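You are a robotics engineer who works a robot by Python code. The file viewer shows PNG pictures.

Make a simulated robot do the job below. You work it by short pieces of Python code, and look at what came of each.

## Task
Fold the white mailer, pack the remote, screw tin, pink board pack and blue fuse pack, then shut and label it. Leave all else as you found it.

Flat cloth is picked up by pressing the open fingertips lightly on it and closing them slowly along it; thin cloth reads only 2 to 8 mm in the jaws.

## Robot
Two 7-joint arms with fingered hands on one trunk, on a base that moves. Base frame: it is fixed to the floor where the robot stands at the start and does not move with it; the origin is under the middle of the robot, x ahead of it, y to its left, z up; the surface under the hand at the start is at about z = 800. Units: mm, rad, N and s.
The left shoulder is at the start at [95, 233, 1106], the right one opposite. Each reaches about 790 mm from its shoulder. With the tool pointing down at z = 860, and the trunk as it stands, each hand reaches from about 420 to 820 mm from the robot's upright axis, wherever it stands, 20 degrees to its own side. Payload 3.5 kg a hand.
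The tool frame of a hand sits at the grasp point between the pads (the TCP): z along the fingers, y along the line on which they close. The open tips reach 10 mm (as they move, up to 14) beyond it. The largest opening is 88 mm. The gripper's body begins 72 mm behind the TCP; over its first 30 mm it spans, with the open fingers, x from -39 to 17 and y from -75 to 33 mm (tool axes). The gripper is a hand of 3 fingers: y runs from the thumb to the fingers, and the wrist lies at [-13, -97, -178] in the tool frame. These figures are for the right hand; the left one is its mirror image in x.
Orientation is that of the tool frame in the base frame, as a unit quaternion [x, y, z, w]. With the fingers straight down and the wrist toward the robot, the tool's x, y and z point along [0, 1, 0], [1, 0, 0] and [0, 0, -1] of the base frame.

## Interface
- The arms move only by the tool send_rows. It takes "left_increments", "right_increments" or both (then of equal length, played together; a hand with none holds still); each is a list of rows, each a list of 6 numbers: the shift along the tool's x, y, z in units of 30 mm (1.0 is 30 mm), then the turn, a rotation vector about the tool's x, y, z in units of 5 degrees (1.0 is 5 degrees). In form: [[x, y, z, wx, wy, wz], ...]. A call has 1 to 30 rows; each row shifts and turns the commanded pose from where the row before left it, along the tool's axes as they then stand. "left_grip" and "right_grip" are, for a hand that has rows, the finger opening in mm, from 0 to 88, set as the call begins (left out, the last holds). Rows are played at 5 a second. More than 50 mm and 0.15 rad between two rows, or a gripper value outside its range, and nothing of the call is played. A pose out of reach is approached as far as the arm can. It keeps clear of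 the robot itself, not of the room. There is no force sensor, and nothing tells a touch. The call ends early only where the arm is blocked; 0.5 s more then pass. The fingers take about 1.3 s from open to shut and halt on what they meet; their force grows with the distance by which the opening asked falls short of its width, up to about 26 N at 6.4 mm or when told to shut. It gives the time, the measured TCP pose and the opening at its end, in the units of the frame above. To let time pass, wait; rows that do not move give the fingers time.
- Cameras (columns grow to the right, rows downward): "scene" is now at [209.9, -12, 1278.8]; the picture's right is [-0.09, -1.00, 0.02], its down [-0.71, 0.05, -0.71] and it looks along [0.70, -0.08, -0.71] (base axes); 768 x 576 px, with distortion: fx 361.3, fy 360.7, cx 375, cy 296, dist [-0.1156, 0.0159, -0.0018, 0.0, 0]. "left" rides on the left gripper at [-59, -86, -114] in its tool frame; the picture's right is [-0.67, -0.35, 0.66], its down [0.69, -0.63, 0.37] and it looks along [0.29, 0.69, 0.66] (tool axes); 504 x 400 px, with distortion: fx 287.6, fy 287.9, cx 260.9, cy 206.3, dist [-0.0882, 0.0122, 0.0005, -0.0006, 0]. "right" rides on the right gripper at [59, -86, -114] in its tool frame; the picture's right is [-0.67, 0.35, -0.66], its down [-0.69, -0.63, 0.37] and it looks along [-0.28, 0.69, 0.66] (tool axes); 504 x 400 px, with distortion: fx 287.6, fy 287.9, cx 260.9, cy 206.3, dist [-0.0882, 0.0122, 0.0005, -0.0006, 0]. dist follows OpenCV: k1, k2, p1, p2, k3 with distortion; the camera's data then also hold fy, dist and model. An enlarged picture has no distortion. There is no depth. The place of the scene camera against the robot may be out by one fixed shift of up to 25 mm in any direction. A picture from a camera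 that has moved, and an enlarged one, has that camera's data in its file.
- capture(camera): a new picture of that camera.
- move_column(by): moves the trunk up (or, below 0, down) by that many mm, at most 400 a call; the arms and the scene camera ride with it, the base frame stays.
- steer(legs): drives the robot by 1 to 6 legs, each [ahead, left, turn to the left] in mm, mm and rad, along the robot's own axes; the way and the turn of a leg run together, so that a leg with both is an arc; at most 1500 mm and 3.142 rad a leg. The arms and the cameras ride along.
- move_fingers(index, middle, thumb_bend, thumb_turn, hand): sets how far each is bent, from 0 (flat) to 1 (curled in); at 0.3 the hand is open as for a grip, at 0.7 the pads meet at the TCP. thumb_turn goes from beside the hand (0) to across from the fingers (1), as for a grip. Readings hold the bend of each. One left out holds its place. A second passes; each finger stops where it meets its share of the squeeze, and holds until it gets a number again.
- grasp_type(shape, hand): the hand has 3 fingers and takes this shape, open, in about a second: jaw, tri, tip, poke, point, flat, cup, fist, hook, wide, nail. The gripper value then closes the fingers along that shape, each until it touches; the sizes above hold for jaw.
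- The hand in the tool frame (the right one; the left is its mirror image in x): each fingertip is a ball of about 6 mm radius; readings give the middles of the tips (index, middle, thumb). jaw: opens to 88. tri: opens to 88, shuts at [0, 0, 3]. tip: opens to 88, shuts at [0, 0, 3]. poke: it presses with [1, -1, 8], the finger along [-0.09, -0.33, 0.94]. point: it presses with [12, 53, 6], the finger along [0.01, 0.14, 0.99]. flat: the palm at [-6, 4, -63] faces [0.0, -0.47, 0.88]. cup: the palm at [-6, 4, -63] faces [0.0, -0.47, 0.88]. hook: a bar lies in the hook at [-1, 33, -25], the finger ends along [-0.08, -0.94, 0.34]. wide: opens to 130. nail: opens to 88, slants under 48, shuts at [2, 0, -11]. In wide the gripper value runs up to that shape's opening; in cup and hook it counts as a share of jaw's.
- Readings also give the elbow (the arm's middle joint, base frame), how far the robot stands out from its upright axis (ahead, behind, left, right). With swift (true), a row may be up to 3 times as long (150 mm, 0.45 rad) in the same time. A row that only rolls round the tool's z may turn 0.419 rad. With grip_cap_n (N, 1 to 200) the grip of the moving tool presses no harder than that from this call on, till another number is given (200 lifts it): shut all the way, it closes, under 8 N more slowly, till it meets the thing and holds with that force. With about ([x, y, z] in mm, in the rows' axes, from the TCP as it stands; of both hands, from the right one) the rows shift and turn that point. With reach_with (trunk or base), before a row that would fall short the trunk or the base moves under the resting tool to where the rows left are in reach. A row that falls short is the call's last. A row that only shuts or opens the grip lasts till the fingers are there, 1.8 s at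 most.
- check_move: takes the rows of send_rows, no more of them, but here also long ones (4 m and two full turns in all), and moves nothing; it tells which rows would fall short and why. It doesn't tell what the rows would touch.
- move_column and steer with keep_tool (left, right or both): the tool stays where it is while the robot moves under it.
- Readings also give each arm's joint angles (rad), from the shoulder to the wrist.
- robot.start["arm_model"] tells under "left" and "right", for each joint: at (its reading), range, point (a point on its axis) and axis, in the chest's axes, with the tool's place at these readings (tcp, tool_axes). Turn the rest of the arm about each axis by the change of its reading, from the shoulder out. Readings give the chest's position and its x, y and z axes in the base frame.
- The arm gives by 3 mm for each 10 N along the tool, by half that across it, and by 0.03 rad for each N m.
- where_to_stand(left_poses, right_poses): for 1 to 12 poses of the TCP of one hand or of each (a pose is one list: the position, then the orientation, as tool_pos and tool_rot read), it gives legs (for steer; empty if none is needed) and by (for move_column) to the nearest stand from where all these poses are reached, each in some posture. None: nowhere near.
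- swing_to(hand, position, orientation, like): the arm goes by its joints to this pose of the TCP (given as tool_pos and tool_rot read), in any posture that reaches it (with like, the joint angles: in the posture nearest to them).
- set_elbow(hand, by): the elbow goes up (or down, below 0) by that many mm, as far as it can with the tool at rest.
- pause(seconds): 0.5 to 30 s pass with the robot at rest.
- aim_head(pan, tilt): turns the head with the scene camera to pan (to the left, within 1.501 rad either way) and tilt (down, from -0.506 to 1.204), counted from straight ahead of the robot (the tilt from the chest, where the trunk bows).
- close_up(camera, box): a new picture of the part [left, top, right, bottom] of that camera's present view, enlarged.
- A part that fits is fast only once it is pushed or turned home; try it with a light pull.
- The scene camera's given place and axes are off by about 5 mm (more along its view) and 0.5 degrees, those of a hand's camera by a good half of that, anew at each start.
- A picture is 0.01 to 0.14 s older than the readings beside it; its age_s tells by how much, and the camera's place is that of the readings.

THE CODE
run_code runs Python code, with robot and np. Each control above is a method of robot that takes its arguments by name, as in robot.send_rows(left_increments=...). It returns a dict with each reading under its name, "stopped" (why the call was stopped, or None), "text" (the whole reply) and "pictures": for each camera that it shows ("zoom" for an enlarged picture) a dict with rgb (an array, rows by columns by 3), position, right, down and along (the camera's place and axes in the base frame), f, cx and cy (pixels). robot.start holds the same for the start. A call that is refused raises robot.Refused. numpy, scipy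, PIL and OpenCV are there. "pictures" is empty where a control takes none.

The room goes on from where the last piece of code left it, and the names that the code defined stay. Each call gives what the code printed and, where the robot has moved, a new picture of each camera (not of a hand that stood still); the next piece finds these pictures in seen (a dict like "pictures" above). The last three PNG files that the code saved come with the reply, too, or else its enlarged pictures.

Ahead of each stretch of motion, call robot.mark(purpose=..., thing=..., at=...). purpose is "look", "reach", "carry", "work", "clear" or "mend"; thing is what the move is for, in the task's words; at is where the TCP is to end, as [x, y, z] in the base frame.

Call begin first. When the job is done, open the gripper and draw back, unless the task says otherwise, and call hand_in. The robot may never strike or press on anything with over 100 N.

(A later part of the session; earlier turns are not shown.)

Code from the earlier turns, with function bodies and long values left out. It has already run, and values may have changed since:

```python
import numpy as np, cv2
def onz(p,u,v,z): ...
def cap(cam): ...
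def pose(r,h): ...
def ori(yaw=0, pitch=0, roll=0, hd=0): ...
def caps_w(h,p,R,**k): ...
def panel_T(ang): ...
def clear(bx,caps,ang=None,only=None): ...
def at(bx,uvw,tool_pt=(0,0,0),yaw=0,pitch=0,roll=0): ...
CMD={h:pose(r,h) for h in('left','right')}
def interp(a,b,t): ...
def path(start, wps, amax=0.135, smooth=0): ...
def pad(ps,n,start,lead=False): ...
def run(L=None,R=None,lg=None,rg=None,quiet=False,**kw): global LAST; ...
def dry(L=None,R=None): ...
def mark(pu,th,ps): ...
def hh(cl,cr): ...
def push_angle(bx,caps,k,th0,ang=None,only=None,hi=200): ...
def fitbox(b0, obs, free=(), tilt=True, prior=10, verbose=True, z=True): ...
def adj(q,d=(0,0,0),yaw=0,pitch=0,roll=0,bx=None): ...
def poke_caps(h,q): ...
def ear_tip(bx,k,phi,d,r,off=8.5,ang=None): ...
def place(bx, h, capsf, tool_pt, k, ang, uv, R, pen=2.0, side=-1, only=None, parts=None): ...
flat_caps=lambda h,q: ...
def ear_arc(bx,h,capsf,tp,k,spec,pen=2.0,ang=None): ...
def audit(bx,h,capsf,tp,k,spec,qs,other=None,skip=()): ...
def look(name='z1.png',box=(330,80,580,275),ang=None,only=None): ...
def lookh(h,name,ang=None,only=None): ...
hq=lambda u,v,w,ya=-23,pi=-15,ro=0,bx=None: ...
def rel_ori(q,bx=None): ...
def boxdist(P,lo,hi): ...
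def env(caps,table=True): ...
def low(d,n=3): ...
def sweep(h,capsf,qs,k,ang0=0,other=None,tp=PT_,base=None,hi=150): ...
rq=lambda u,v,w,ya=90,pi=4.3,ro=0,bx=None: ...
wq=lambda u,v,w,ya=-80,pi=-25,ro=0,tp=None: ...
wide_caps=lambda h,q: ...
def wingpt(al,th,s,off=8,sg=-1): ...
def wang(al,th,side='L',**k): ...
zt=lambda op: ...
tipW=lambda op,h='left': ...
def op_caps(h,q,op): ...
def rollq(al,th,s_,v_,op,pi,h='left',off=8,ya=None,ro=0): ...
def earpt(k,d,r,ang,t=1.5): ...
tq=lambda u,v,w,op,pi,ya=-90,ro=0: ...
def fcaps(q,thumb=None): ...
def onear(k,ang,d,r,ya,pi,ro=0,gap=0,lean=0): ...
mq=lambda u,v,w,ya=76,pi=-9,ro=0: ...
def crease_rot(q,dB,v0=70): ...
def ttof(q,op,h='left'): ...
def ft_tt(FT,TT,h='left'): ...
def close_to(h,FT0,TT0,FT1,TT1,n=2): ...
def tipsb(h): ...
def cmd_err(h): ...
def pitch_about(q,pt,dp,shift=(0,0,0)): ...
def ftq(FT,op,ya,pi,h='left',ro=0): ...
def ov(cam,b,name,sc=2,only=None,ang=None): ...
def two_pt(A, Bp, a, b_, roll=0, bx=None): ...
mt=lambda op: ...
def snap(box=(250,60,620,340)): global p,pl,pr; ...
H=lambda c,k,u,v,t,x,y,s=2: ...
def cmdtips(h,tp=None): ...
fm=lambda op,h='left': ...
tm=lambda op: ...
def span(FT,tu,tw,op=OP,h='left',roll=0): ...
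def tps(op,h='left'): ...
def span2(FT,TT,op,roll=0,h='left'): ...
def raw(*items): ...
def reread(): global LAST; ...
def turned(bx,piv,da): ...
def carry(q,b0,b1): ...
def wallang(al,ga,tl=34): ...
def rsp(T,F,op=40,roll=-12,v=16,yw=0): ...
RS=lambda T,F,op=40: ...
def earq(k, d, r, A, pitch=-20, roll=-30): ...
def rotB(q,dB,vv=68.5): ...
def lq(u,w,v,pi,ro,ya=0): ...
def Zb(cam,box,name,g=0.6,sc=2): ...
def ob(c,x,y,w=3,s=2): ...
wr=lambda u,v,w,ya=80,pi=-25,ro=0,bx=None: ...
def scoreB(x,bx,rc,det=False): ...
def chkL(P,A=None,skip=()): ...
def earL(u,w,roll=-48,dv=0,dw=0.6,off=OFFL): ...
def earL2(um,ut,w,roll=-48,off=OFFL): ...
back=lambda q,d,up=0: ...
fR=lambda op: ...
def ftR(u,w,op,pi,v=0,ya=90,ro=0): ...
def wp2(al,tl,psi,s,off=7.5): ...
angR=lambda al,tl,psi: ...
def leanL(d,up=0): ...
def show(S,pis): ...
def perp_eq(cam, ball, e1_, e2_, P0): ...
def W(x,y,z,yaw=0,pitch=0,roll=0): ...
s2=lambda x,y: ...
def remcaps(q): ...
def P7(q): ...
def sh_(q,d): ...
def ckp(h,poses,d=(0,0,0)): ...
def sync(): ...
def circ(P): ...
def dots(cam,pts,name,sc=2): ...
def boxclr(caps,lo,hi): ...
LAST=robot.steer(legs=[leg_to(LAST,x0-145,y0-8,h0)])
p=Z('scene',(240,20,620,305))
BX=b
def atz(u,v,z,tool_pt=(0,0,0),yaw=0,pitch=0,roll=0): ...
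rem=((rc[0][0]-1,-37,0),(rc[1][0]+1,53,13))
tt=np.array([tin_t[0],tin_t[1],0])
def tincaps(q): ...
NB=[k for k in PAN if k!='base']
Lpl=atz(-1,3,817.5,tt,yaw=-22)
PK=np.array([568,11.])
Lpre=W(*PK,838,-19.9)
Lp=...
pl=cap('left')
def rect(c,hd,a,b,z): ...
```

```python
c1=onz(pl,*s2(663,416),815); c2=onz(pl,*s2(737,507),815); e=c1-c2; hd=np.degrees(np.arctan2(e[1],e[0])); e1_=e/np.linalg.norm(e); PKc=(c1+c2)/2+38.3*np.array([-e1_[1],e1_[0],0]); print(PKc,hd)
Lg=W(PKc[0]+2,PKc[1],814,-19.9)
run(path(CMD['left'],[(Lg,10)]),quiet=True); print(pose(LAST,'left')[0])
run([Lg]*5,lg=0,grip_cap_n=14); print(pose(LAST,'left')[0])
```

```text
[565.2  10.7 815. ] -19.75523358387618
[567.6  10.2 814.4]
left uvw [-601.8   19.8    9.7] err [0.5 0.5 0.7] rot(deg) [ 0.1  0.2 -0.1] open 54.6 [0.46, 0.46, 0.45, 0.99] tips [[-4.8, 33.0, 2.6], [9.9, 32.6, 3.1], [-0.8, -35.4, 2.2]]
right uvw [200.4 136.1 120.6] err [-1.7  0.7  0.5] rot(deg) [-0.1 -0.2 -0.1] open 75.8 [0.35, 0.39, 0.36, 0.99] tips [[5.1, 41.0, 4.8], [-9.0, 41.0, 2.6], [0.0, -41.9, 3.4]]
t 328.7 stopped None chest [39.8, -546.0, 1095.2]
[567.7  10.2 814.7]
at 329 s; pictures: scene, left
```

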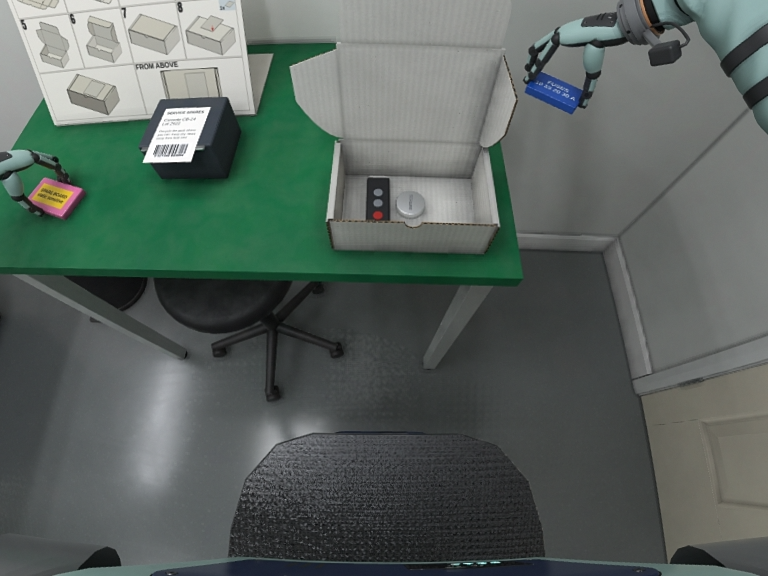

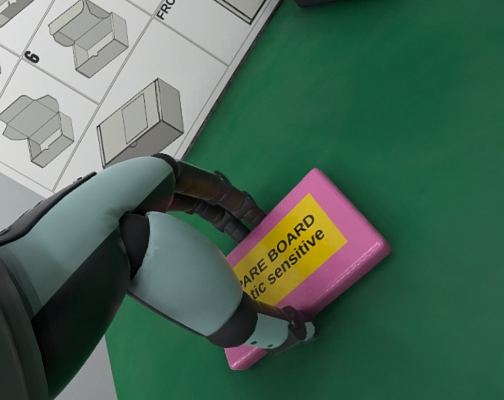

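```python
pl=cap('left'); pL,RL=pose(LAST,'left')
zl=Zb('left',(210,160,410,380),'z1.png',0.8,2)
zs=Zb('scene',(340,150,490,250),'z2.png',0.7,1)
```

```text
at 329 s; pictures: z1.png, z2.png
```

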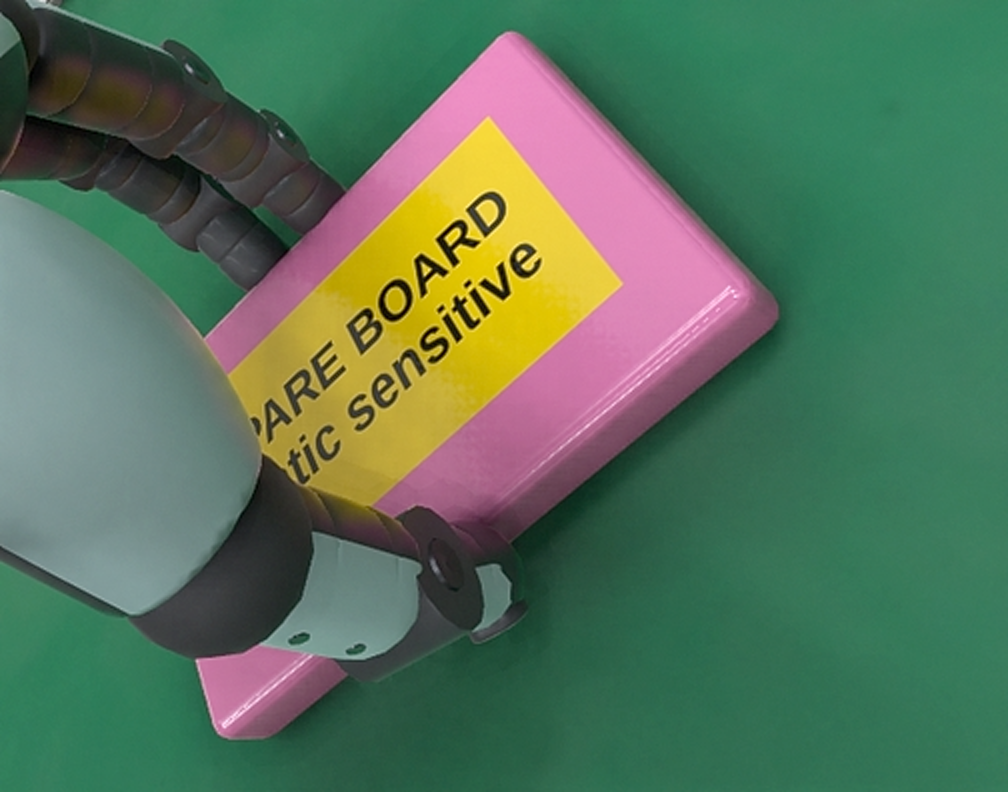

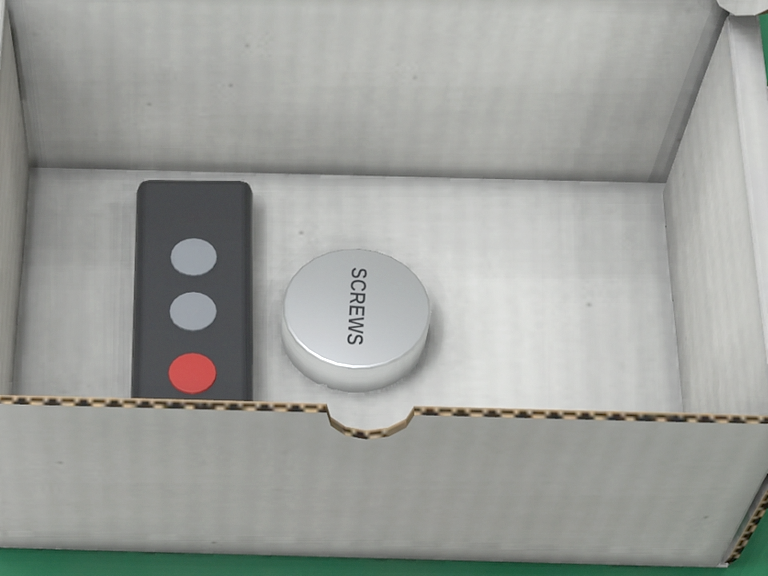

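```python
c1=(onz(zl,*s2(488,117),815)-pL)@RL; c2=(onz(zl,*s2(622,286),815)-pL)@RL; print(c1,c2,[(onz(zl,*s2(*xy),814)-pL)@RL for xy in[(510,33),(738,293),(222,727)]])
pk_t=np.array([(c1[0]+c2[0])/2+38.3,(c1[1]+c2[1])/2,0]); print(pk_t)
print('tin',BX.b(onz(zs,357,306,818.4)),'floor corners',BX.b(onz(zs,33,167,805.5)),BX.b(onz(zs,665,184,805.5)))
def pkcaps(q): p_,R_=q; c=p_+R_@(pk_t+[0,0,6]); return [('pk',c+R_@[-43,y,0],c+R_@[43,y,0],7) for y in(-24,-12,0,12,24)]
Lpl=atz(-32,1,831.3,pk_t,yaw=0)
Lp=path(CMD['left'],[(W(566,8,838,-19.9),12),(W(530,-40,895,-17),30),(W(490,-170,925,-10),42),(W(485,-420,925,-4),45),(atz(-45,-8,915,pk_t),36),(atz(-32,0,890,pk_t),25),(atz(-32,1,850,pk_t),22),(Lpl,9)],smooth=1)
for q in Lp:
    c=caps_w('left',*q,tips=tps(68,'left'))+pkcaps(q); print(q[0],low(clear(BX,c,only=NB),2),low(env(c,False),1))
dry(Lp)
```

```text
[-39.8  15.1  -0.5] [-40.1 -21.6  -0.5] [array([-50.6,  25.4,   0.5]), array([-50.3, -31.6,   0.5]), array([ 46.3, -32.8,   0.9])]
[-1.6 -3.2  0. ]
tin [ 1.6  8.3 13.4] floor corners [-99.8  68.8   0.5] [100.   69.4   0.5]
[566.6   9.4 825.5] [('dL', 407.5, 'pk'), ('oL', 435.7, 'pk')] [('disp', 132.5, 'pk')]
[563.3   4.5 839. ] [('dL', 399.4, 'pk'), ('oL', 430.7, 'pk')] [('disp', 128.1, 'pk')]
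[554.1  -7.8 856.5] [('dL', 384.2, 'pk'), ('oL', 418.1, 'pk')] [('disp', 117.6, 'pk')]
[541.8 -24.7 876.2] [('dL', 365.4, 'pk'), ('oL', 400.8, 'pk')] [('disp', 104.9, 'pk')]
[529.4 -47.5 893. ] [('dL', 342.5, 'pk'), ('oL', 377.7, 'pk')] [('disp', 90.0, 'pk')]
[517.5 -80.6 904.4] [('dL', 311.4, 'pk'), ('oL', 345.1, 'pk')] [('label', 71.8, 'pk')]
[ 505.8 -118.5  913.1] [('dL', 277.2, 'pk'), ('oL', 307.9, 'pk')] [('label', 50.9, 'pk')]
[ 495.9 -157.4  920.5] [('dL', 243.2, 'pk'), ('oL', 270.2, 'pk')] [('label', 45.6, 'idxtip')]
[ 490.4 -198.6  924.2] [('dL', 207.7, 'pk'), ('oL', 230.4, 'pk')] [('label', 40.7, 'midtip')]
[ 488.6 -241.6  925. ] [('dL', 171.4, 'pk'), ('oL', 188.6, 'pk')] [('label', 42.2, 'midtip')]
[ 487.7 -285.2  925. ] [('dL', 137.7, 'pk'), ('oL', 146.7, 'pk')] [('label', 42.7, 'midtip')]
[ 486.8 -328.8  925. ] [('oL', 105.9, 'pk'), ('tL', 106.7, 'pk')] [('label', 51.4, 'pk')]
[ 486.  -372.3  925. ] [('oL', 67.9, 'pk'), ('tL', 68.3, 'pk')] [('label', 69.9, 'pk')]
[ 487.3 -413.6  924.4] [('tL', 39.6, 'pk'), ('oL', 40.3, 'pk')] [('label', 100.2, 'pk')]
[ 493.3 -450.2  922.5] [('tL', 32.4, 'pk'), ('oL', 33.9, 'pk')] [('disp', 123.4, 'pk')]
[ 502.  -484.   919.8] [('tL', 29.8, 'pk'), ('oL', 31.3, 'pk')] [('disp', 147.0, 'pk')]
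[ 510.7 -516.3  916. ] [('tL', 26.0, 'pk'), ('oL', 27.5, 'pk')] [('disp', 172.5, 'pk')]
[ 518.6 -541.5  906.7] [('tL', 19.2, 'pk'), ('iL', 20.0, 'pk')] [('disp', 193.0, 'pk')]
[ 523.7 -554.   889.3] [('iL', 16.2, 'pk'), ('tL', 17.2, 'pk')] [('disp', 202.8, 'pk')]
[ 525.6 -556.7  868.6] [('iL', 17.5, 'pk'), ('lid', 19.1, 'mid')] [('disp', 205.0, 'pk')]
[ 526.  -556.7  851.4] [('F', 16.1, 'thumb'), ('lid', 16.8, 'mid')] [('disp', 205.0, 'pk')]
[ 526.1 -556.7  840. ] [('B', 15.8, 'mid'), ('lid', 16.5, 'mid')] [('disp', 205.0, 'pk')]
[ 526.1 -556.7  831.3] [('B', 15.3, 'mid'), ('F', 17.2, 'thumb')] [('disp', 205.0, 'pk')]
23 rows; ['every row is in reach']
at 329 s; pictures: scene
```

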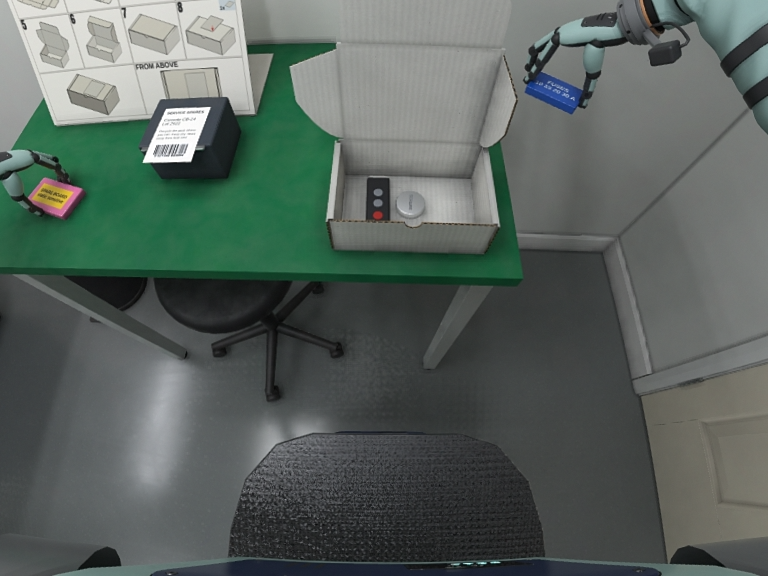

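```python
Lpl=atz(-29,3,831.5,pk_t,yaw=0)
Lp=path(CMD['left'],[(W(566,8,838,-19.9),12),(W(530,-40,895,-17),30),(W(490,-170,925,-10),42),(W(485,-420,925,-4),45),(atz(-42,-6,915,pk_t),36),(atz(-29,2,890,pk_t),25),(atz(-29,3,850,pk_t),22),(Lpl,9)],smooth=1)
mark('carry','pink board pack',Lpl)
run(Lp); print(pose(LAST,'left')[0]); zs=Zb('scene',(320,130,510,270),'z1.png',0.7,1)
```

```text
left uvw [-28.    7.2  27.4] err [2.6 1.  0.9] rot(deg) [ 0.1  0.1 -0.4] open 54.5 [0.46, 0.46, 0.45, 0.99] tips [[-4.8, 33.0, 2.6], [9.9, 32.6, 3.1], [-0.9, -33.8, 3.1]]
right uvw [201.3 136.4 120.7] err [-0.8  1.   0.6] rot(deg) [ 0.  -0.  -0.1] open 75.8 [0.35, 0.38, 0.36, 0.99] tips [[4.3, 42.1, 4.7], [-10.4, 41.3, 2.0], [0.0, -41.9, 3.4]]
t 333.9 stopped None chest [40.2, -546.9, 1094.6]
[ 528.8 -562.4  832.4]
at 334 s; pictures: scene, left, z1.png
```

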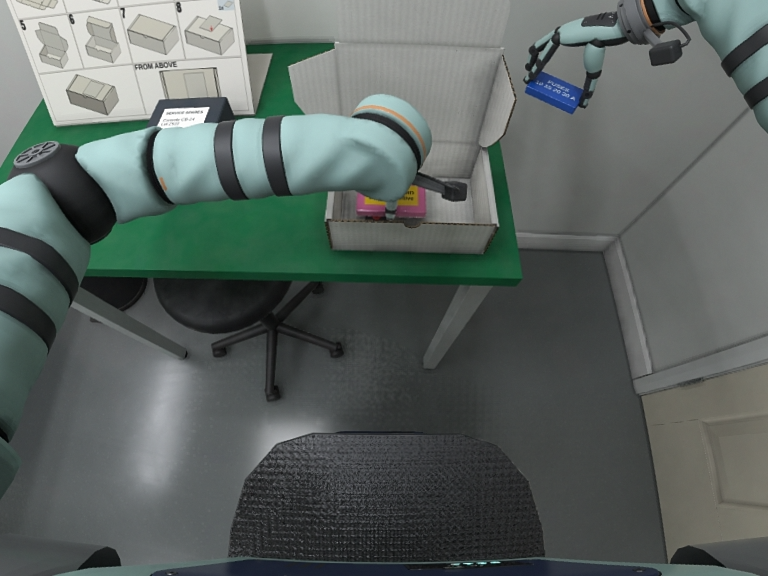

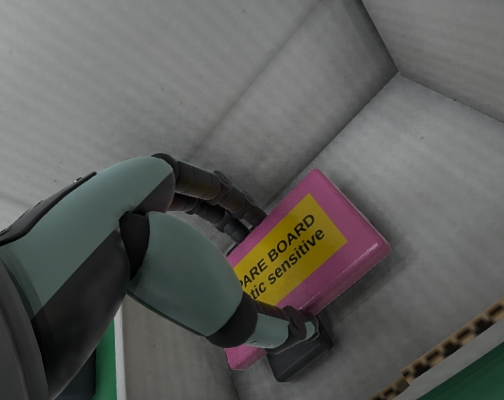

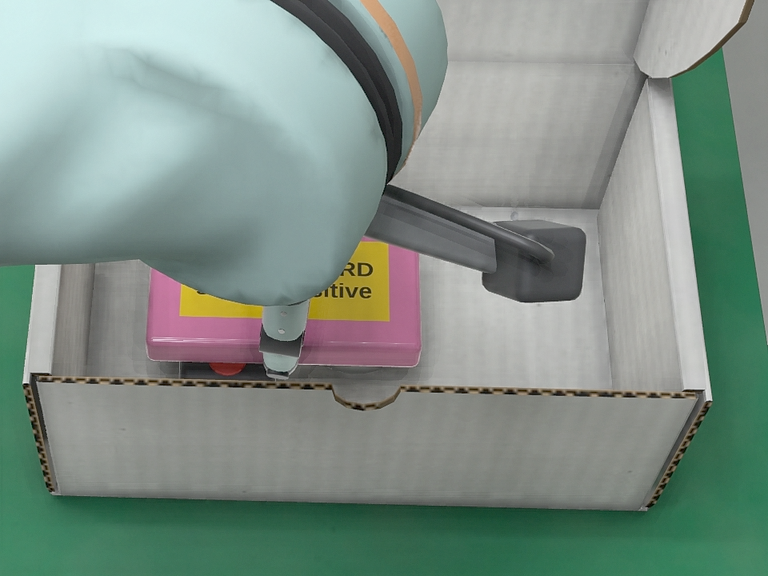

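```python
def ptb(k,u,v,t,ang=None,bx=None):
    bx=bx or BX; T=panel_T(bx.ang if ang is None else ang)[k]; return T[0]@np.array([u,v,t],float)+T[1]
OPL=68; FT=np.array([2.2,OPL/2+5.8,4.0]); TL=np.array([FT+[-7.2,0,0],FT+[7.2,0,0],[0,-OPL/2-6.5,3]])
def flap_pose(al,d,gap=0,h=80,yaw=-90,pitch=-35):
    A=dict(BX.ang); A['dL']=al; c=ptb('dL',-98-d,138+h,-6.5-gap,A); n=ptb('dL',-98-d,138+h,1,A)-ptb('dL',-98-d,138+h,0,A)
    R_=ori(yaw,pitch,0,BX.hd); nt=R_.T@(BX.R@n); k=np.clip(nt[0]*3,-1,1)
    return at(BX,c,FT+[7.2*k,0,0],yaw,pitch)
Lf0=flap_pose(4,53,gap=9)
LF=[flap_pose(a,d) for a,d in[(6,53),(20,49),(35,45),(50,43),(65,42),(80,42),(95,42),(110,43),(122,44),(132,46),(140,47)]]
capsL=lambda h,q:caps_w('left',*q,tips=TL)
th=4
for q in [Lf0]+LF:
    c=capsL('left',q); A=dict(BX.ang); th,m=push_angle(BX,c,'dL',th,A,hi=150); A['dL']=th; cl_=clear(BX,c,A); cl_.pop('dL')
    print(BX.b(q[0]+q[1]@FT),th,m,low(cl_,2),low(env(c),1))
```

```text
[-152.1  102.9  147.5] 4 (8.0, 'idx') [('lid', 48.8, 'idxtip'), ('tuck', 72.7, 'idx')] [('disp', 60.6, 'thumb')]
[-151.5   92.2  148.7] 7 (0.4, 'idx') [('lid', 47.1, 'idxtip'), ('tuck', 71.5, 'idx')] [('disp', 61.4, 'thumb')]
[-146.8   80.6  149.9] 20 (-0.0, 'idxtip') [('lid', 42.4, 'midtip'), ('tuck', 66.0, 'mid')] [('disp', 65.4, 'thumb')]
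[-139.5   70.6  151. ] 35 (-0.0, 'idxtip') [('lid', 35.1, 'midtip'), ('tuck', 59.4, 'mid')] [('disp', 71.4, 'thumb')]
[-131.8   62.1  151.9] 50 (-0.0, 'idxtip') [('lid', 29.3, 'midtip'), ('tuck', 53.4, 'mid')] [('disp', 77.9, 'thumb')]
[-123.    55.3  152.7] 65 (0.0, 'idxtip') [('lid', 24.8, 'midtip'), ('tuck', 47.7, 'mid')] [('label', 85.4, 'cam')]
[-113.2   46.6  153.3] 81 (0.2, 'idxtip') [('lid', 25.0, 'midtip'), ('tuck', 44.1, 'mid')] [('label', 90.6, 'cam')]
[-102.3   38.4  153.5] 96 (0.2, 'midtip') [('lid', 29.5, 'midtip'), ('tuck', 42.8, 'mid')] [('disp', 96.7, 'wrist')]
[-90.8  32.5 153.6] 110 (-0.0, 'midtip') [('lid', 34.9, 'mid'), ('tuck', 43.0, 'mid')] [('disp', 98.1, 'wrist')]
[-81.5  34.1 153.4] 122 (0.0, 'midtip') [('lid', 33.1, 'mid'), ('tuck', 39.1, 'mid')] [('disp', 99.2, 'wrist')]
[-73.2  36.1 153.2] 132 (0.0, 'midtip') [('lid', 30.9, 'mid'), ('tuck', 35.4, 'mid')] [('disp', 100.7, 'wrist')]
[-67.1  39.2 152.9] 140 (0.0, 'midtip') [('lid', 27.6, 'mid'), ('tuck', 31.1, 'mid')] [('disp', 101.8, 'wrist')]
at 334 s; pictures: none, as the robot has not moved
```

```python
Ld=adj(Lpl,(-1,0,-1.5))
Lp=[Ld,Ld]+path(Ld,[(adj(Lpl,(0,-3,25)),14),(adj(Lpl,(-8,-10,80)),30),(at(BX,(-130,-25,125),FT,-30,-10),42),(at(BX,(-200,35,145),FT,-70,-28),42),(at(BX,(-190,98,148),FT,-88,-35),35),(Lf0,20)],smooth=1)
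Rpl=atz(57,2,817,yaw=6)
Rp=path(CMD['right'],[(atz(200,-10,925,yaw=38),30),(atz(140,-60,920,yaw=20),30),(atz(75,-45,915,yaw=8),28),(atz(58,-6,905,yaw=6),22),(atz(57,1,880,yaw=6),22),(atz(57,2,840,yaw=6),22),(Rpl,9)],smooth=1)
n=max(len(Lp),len(Rp)); print(len(Lp),len(Rp))
def fucaps(q): p_,R_=q; c=p_+R_@np.array([0,-1.5,5]); return [('fu',c+R_@[x,-31,0],c+R_@[x,31,0],6.5) for x in(-16,0,16)]
pk=((-80,-28,13),(25,38,27))
for ql,qr in zip(pad(Lp,n,None),pad(Rp,n,None)):
    cl=caps_w('left',*ql,tips=TL); cr=caps_w('right',*qr,tips=LAST['right_fingertips'])+fucaps(qr)
    print(BX.b(ql[0]),low(clear(BX,cl,only=NB),1),low(env(cl),1),'|',BX.b(qr[0]),low(clear(BX,cr,only=NB),1),boxclr(cr,*pk),hh(cl,cr)[0])
dry(Lp+LF[::3],Rp)
```

```text
20 18
[-31.6   6.2  25. ] [('B', 13.3, 'mid')] [('table', 18.5, 'idxtip')] | [201.7 106.4 120. ] [('dR', 70.1, 'fu')] (177.6, 'fu') 194.1
[-31.6   6.2  25. ] [('B', 13.3, 'mid')] [('table', 18.5, 'idxtip')] | [201.3  77.4 120. ] [('dR', 62.1, 'idx')] (168.4, 'fu') 179.0
[-31.2   4.6  39.1] [('B', 15.7, 'mid')] [('table', 32.7, 'idxtip')] | [200.9  48.5 120. ] [('dR', 58.5, 'idx')] (163.2, 'fu') 161.2
[-32.1   2.4  57.5] [('F', 15.7, 'thumb')] [('table', 51.0, 'idxtip')] | [200.4  19.5 120. ] [('dR', 55.6, 'fu')] (162.2, 'fu') 147.3
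[-36.4  -1.3  81.9] [('F', 18.9, 'thumbtip')] [('table', 75.6, 'midtip')] | [194.7  -6.9 119.5] [('dR', 49.1, 'idx')] (157.8, 'fu') 133.6
[-48.6  -8.7 102.2] [('F', 26.9, 'thumbtip')] [('table', 96.1, 'thumbtip')] | [178.1 -28.1 118.1] [('dR', 38.7, 'idx')] (144.5, 'fu') 120.9
[-70.9 -20.5 111. ] [('F', 30.5, 'thumbtip')] [('table', 103.5, 'thumbtip')] | [155.7 -45.  116.3] [('dR', 31.3, 'idx')] (127.2, 'fu') 117.1
[-97.6 -34.4 114.8] [('tL', 30.0, 'thumbtip')] [('table', 105.6, 'thumbtip')] | [131.9 -53.9 114.4] [('dR', 27.7, 'mid')] (109.9, 'fu') 121.3
[-123.9  -47.5  118.6] [('tL', 41.6, 'idxtip')] [('table', 107.6, 'thumbtip')] | [106.3 -52.2 112.4] [('dR', 19.1, 'mid')] (93.1, 'fu') 129.2
[-147.1  -52.8  121.6] [('tL', 48.4, 'idxtip')] [('table', 108.9, 'thumbtip')] | [ 83.7 -43.6 109.8] [('dR', 17.2, 'mid')] (80.0, 'fu') 143.7
[-164.8  -44.8  123.6] [('tL', 57.3, 'idxtip')] [('table', 108.8, 'thumbtip')] | [ 69.2 -29.1 105.9] [('dR', 22.1, 'mid')] (71.4, 'fu') 164.5
[-180.   -30.6  124.9] [('dL', 63.8, 'midtip')] [('table', 108.0, 'thumbtip')] | [ 61.5 -13.2  98.2] [('F', 21.1, 'thumbtip')] (61.9, 'fu') 168.1
[-195.1  -16.3  126.3] [('dL', 54.2, 'midtip')] [('label', 101.7, 'thumb')] | [58.  -3.2 83.5] [('F', 16.6, 'thumbtip')] (46.9, 'fu') 173.3
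[-210.3   -2.1  127.7] [('dL', 48.5, 'midtip')] [('label', 78.5, 'thumb')] | [57.1  0.7 63.6] [('F', 15.6, 'thumb')] (27.7, 'fu') 184.9
[-223.4   13.8  128.9] [('dL', 45.1, 'midtip')] [('label', 58.3, 'thumb')] | [57.   1.7 44.5] [('F', 13.9, 'thumb')] (11.5, 'fu') 198.0
[-229.8   35.3  129.3] [('dL', 38.3, 'midtip')] [('disp', 43.9, 'thumbtip')] | [57.   2.  30.5] [('F', 14.8, 'thumb')] (6.5, 'fu') 211.9
[-228.8   62.7  129. ] [('dL', 30.4, 'idxtip')] [('disp', 33.5, 'thumbtip')] | [57.   2.  20.6] [('B', 14.8, 'mid')] (6.5, 'fu') 225.9
[-221.4   86.3  128.6] [('dL', 21.9, 'idxtip')] [('disp', 37.6, 'thumb')] | [57.  2. 12.] [('B', 14.3, 'mid')] (7.8, 'fu') 235.2
[-206.3   97.1  128.2] [('dL', 12.5, 'idxtip')] [('disp', 47.5, 'thumb')] | [57.  2. 12.] [('B', 14.3, 'mid')] (7.8, 'fu') 224.6
[-187.   100.7  127.9] [('dL', 8.6, 'idx')] [('disp', 60.6, 'thumb')] | [57.  2. 12.] [('B', 14.3, 'mid')] (7.8, 'fu') 208.1
24 rows; ['every row is in reach']
at 334 s; pictures: scene
```

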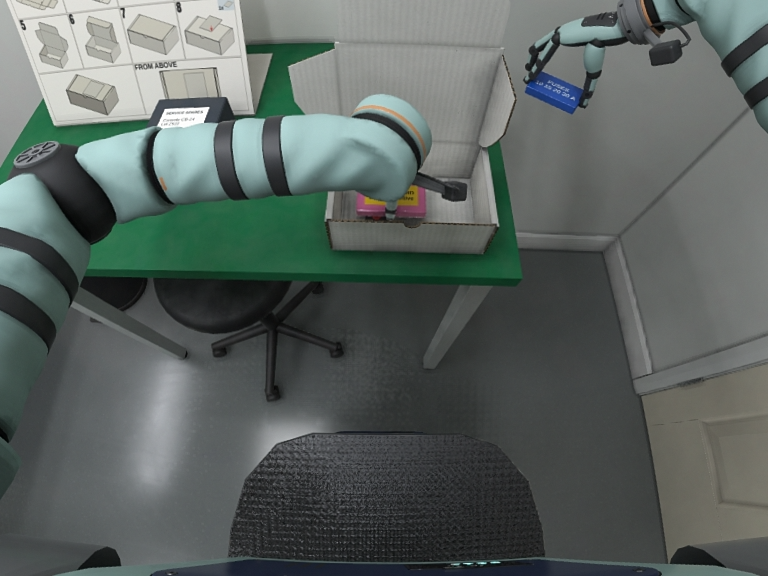

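```python
Rpl=atz(59,2,816.8,yaw=6)
Rp=path(CMD['right'],[(atz(200,-10,925,yaw=38),30),(atz(140,-64,920,yaw=20),30),(atz(75,-48,915,yaw=8),28),(atz(59,-6,905,yaw=6),22),(atz(59,1,880,yaw=6),22),(atz(59,2,840,yaw=6),22),(Rpl,9)],smooth=1)
Rp=pad(Rp,len(Lp),CMD['right'],lead=True)
mark('carry','blue fuse pack',Rpl)
run(Lp,Rp,lg=OPL); print(pose(LAST,'right')[0]); snap((240,20,620,305))
```

```text
left uvw [-186.   101.3  126.4] err [ 0.9  0.5 -1.6] rot(deg) [-0.   0.1  0.1] open 68.4 [0.39, 0.39, 0.39, 0.98] tips [[-5.0, 40.0, 3.8], [10.4, 40.0, 3.3], [0.1, -40.8, 2.6]]
right uvw [58.7  1.8 12.8] err [-0.3 -0.2  1. ] rot(deg) [ 0.2 -0.1  0.3] open 75.9 [0.35, 0.38, 0.36, 0.99] tips [[4.7, 40.7, 5.0], [-8.4, 41.3, 3.9], [0.0, -41.9, 3.4]]
t 338.9 stopped None chest [40.9, -546.6, 1094.5]
[ 519.4 -648.8  817.8]
at 339 s; pictures: scene, right, left, z1.png, z2.png, z3.png
```

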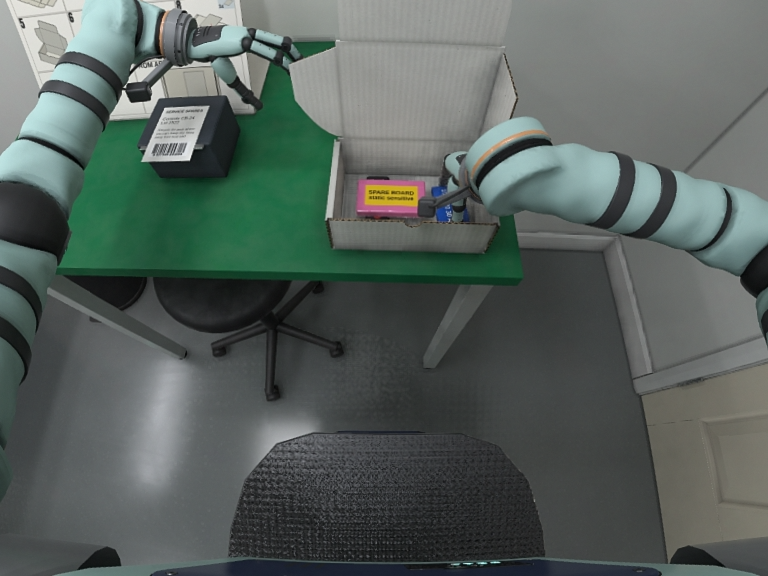

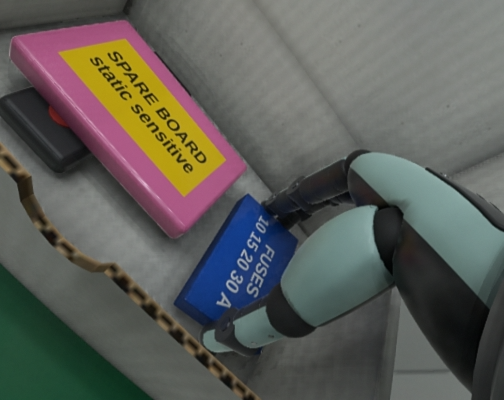

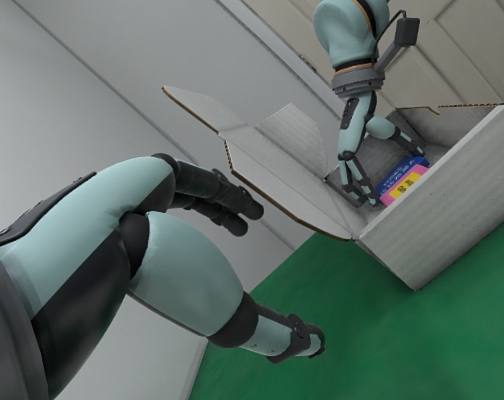

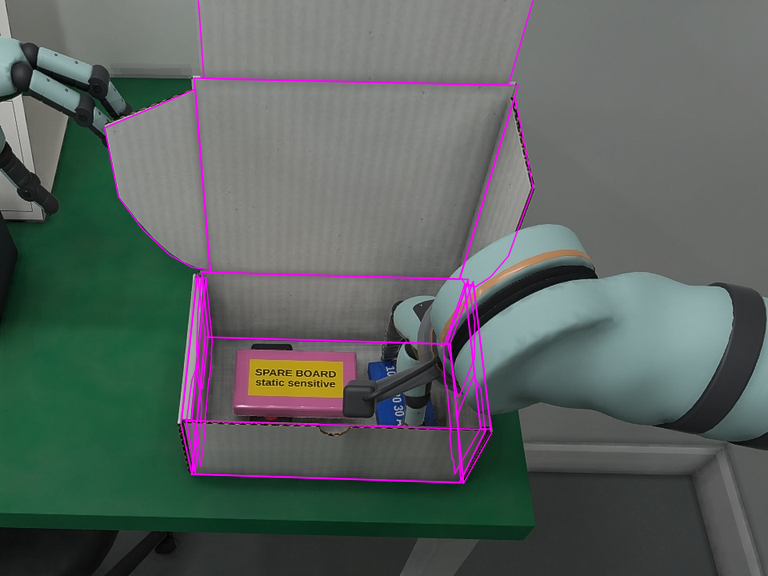

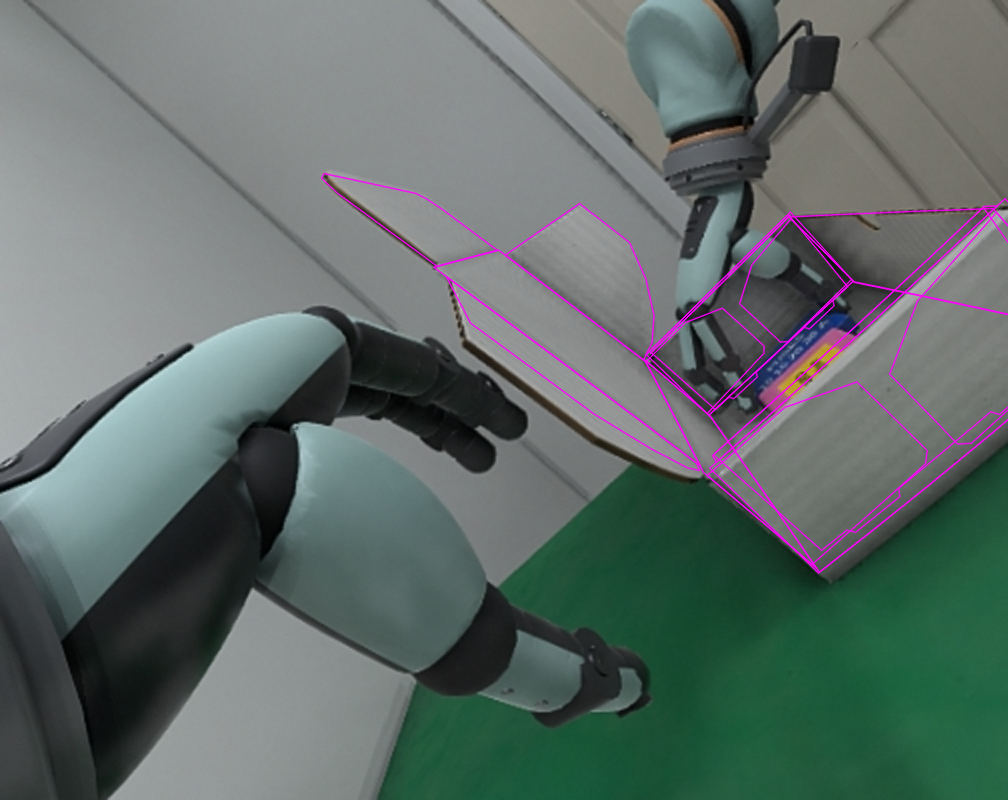

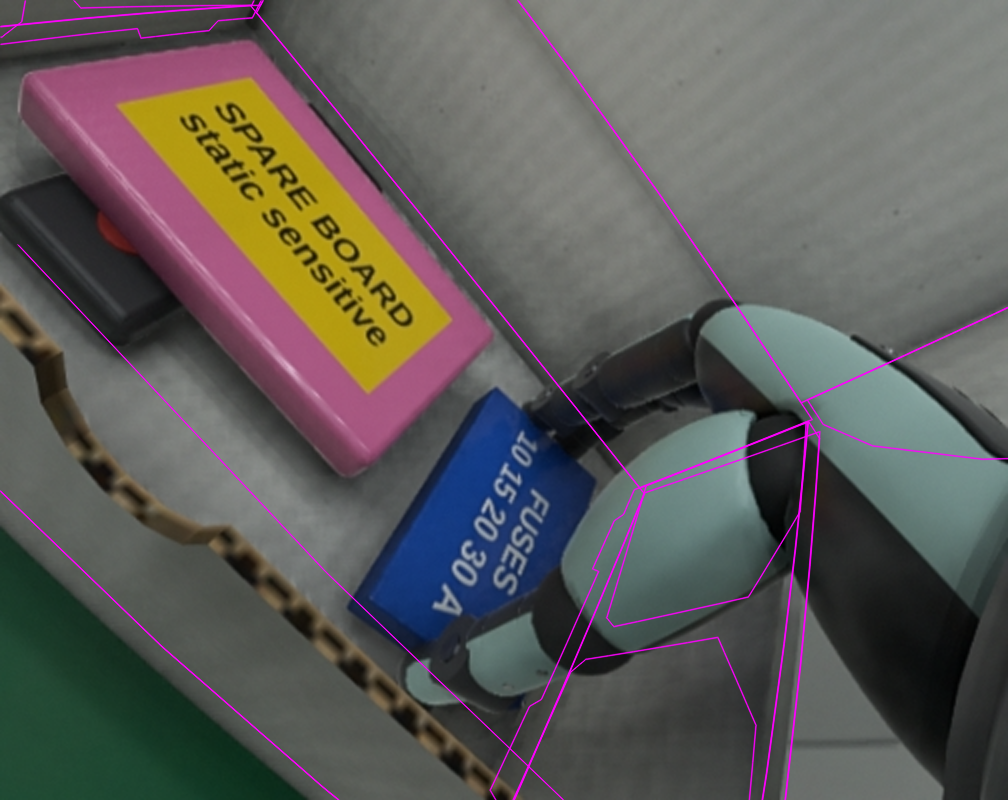

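```python
Rd=atz(59,2,815.3,yaw=6); Ran=atz(59,2,808.5,yaw=6)
mark('clear','blue fuse pack',Rd)
run(None,[Rd,Rd,Rd,interp(Rd,Ran,0.5),Ran],rg=87,grip_cap_n=200)
mark('work','left dust flap of the mailer',LF[-1])
run(path(CMD['left'],[(q,9) for q in LF[:4]])); snap((240,20,620,305))
```

```text
left uvw [-187.3  100.1  127.3] err [-0.3 -0.6 -0.7] rot(deg) [0.1 0.1 0.1] open 68.4 [0.39, 0.39, 0.39, 0.98] tips [[-5.0, 40.0, 3.8], [10.4, 40.0, 3.3], [0.1, -40.8, 2.6]]
right uvw [57.3  2.2  6. ] err [-1.7  0.2  2.5] rot(deg) [ 0.7 -0.3  0.2] open 83.3 [0.33, 0.33, 0.03, 0.98] tips [[4.8, 46.4, 3.4], [-9.0, 46.3, 4.0], [0.0, -49.4, 0.4]]
t 340.4 stopped None chest [39.1, -546.4, 1094.3]
left uvw [-167.4   58.3  131.4] err [-0.8 -1.6 -1. ] rot(deg) [-0.   0.1  0.1] open 69.1 [0.39, 0.39, 0.39, 0.98] tips [[-4.5, 39.8, 4.3], [10.4, 40.0, 3.3], [0.1, -40.8, 2.6]]
right uvw [57.3  2.2  6.1] err [-1.7  0.2  2.6] rot(deg) [ 0.7 -0.3  0.2] open 85.5 [0.32, 0.29, 0.04, 0.98] tips [[4.7, 48.1, 2.8], [-9.6, 50.8, 3.5], [0.0, -49.4, 0.4]]
t 342.1 stopped None chest [39.6, -546.3, 1093.7]
at 342 s; pictures: scene, right, left, z1.png, z2.png, z3.png
```

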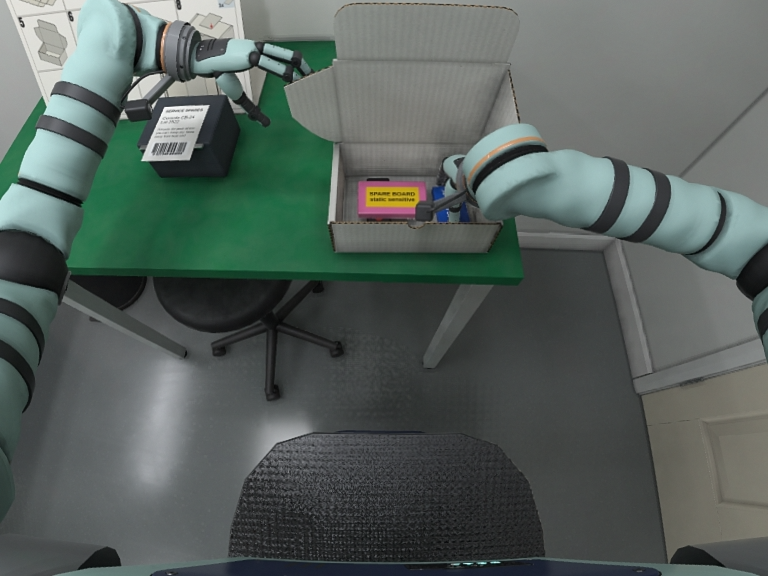

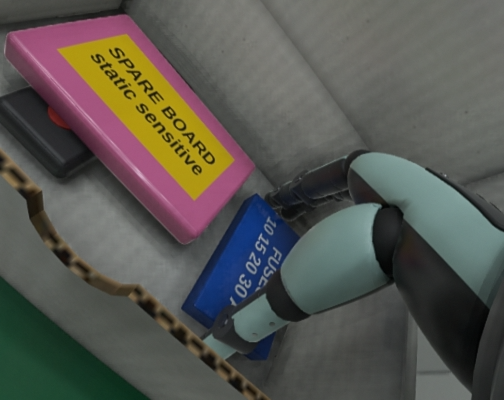

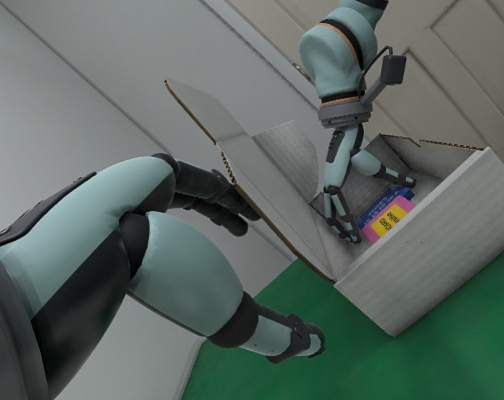

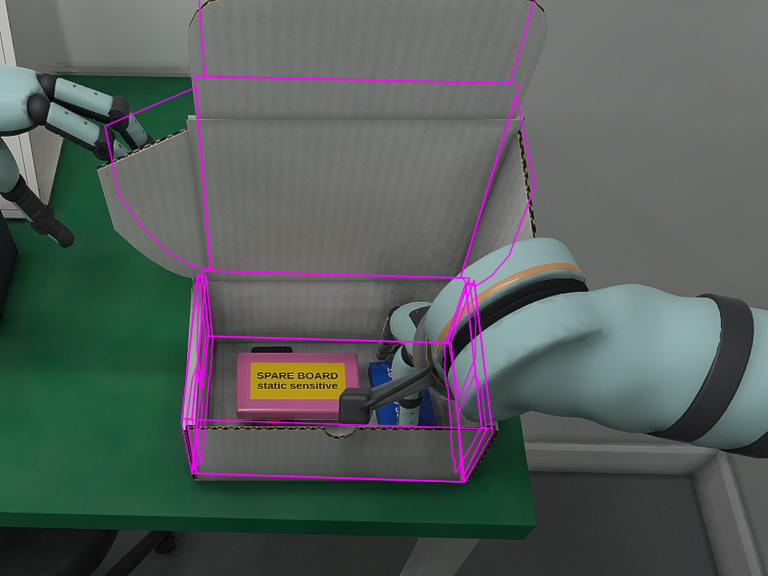

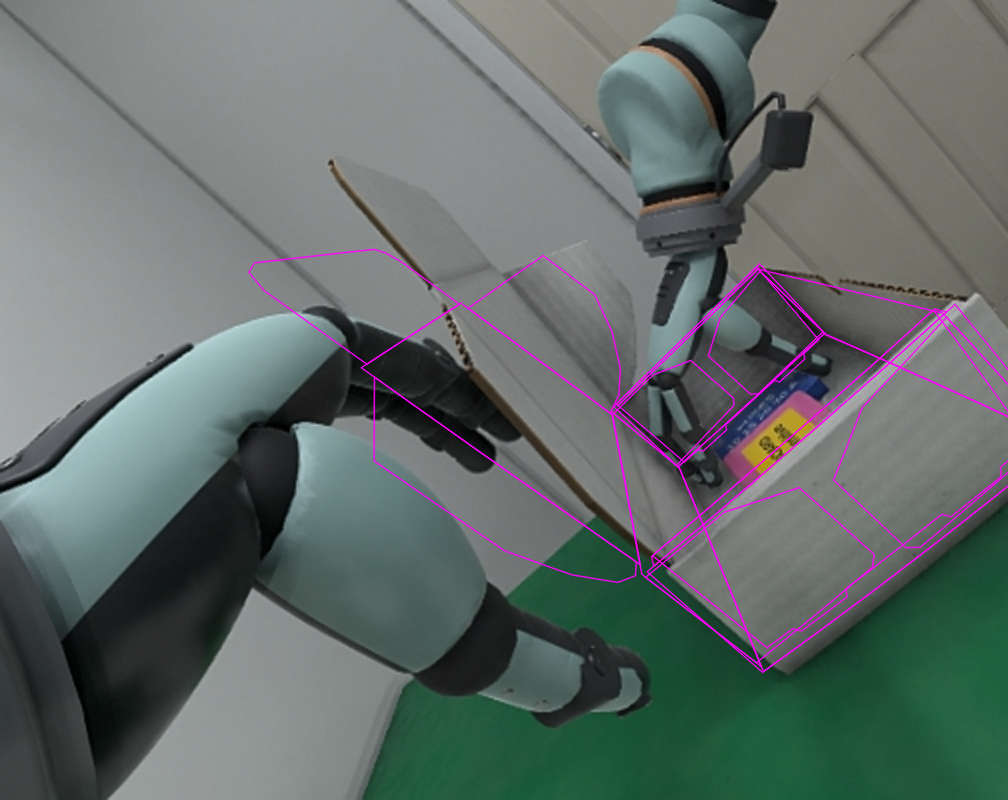

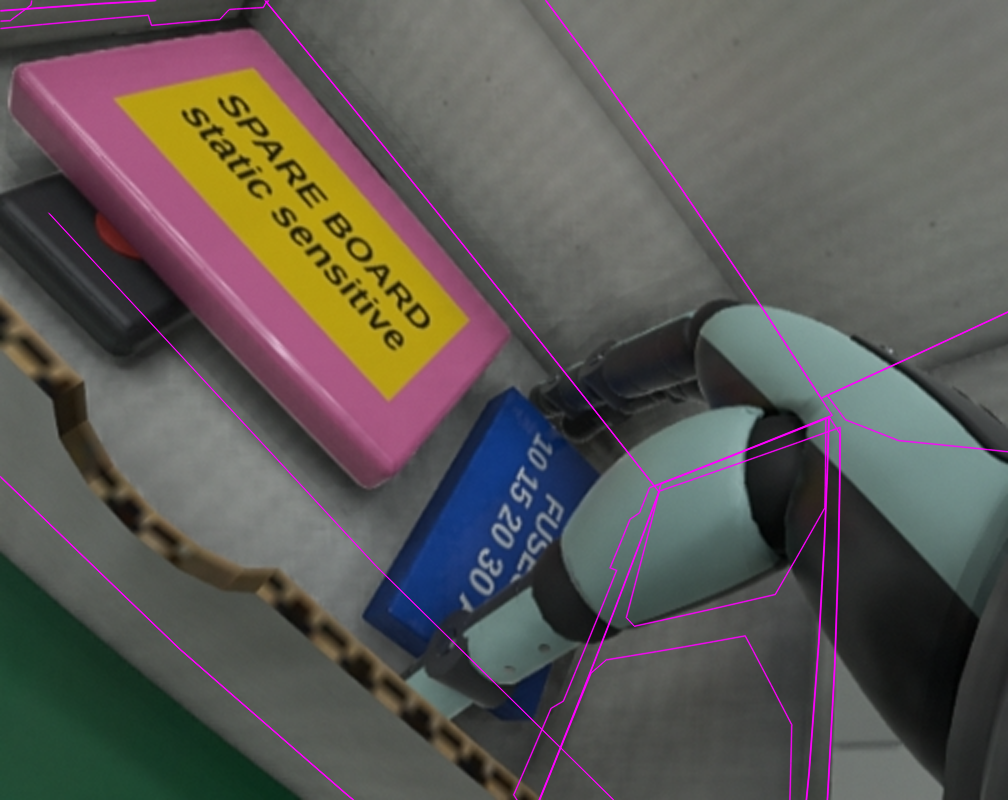

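```python
ob=lambda:None
obs=[H(p,'F',-105,-138,1.5,185,427,1),H(p,'F',105,-138,1.5,492,429,1),H(p,'lid',-98,272,1.5,188,117,1),H(p,'lid',98,272,1.5,523,118,1),
H(p,'dL',-158,245,1.5,98,168,1),H(p,'dL',-158,200,1.5,116,229,1),H(p,'oL',-108,-70.5,0,193,478,1),H(p,'oR',108,-70.5,0,466,481,1),
H(pl,'dL',-158,245,1.5,470,368),H(pl,'dL',-158,200,1.5,592,502),H(pl,'lid',-98,272,1.5,430,286),H(pl,'dR',158,245,1.5,586,241),H(pl,'F',105,-138,1.5,775,272),H(pl,'oL',-177,70.5,0,668,570),H(pl,'oL',-177,-70.5,0,977,296),H(pl,'tuck',-74,336,1.5,330,161)]
b=fitbox(BX,obs,free=('B','lid','dL','dR','tuck'),tilt=False,z=False,prior=30)
ov(p,b,'z1.png',2); ov(pl,b,'z2.png')
print(b.b(np.array([pose(LAST,'left')[0]+pose(LAST,'left')[1]@t for t in LAST['left_fingertips']])))
```

```text
o [ 517.5 -590.1  805. ] rel [ 0.2 -2.8  0. ] hd -1.2 tilt [0. 0. 0.] {'oL': 90.0, 'tL': 90.0, 'iL': 90.0, 'F': 92.7, 'B': 86.3, 'eBR': 87.4, 'eFR': 87.0, 'lid': 11.7, 'dR': 88.3, 'oR': 90.0, 'eFL': 90.0, 'eBL': 90.0, 'tR': 90.0, 'iR': 90.0, 'dL': 10.9, 'tuck': -0.5}
res [ 2.4  2.2  0.7  1.3  2.5  2.8  1.5  2.1  0.4  4.5  3.5  0.3 13.6  4.   4.4  1. ]
[[-131.1   59.9  150.6]
 [-131.1   74.8  151.5]
 [-198.    66.   105.9]]
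at 342 s; pictures: z1.png, z2.png
```

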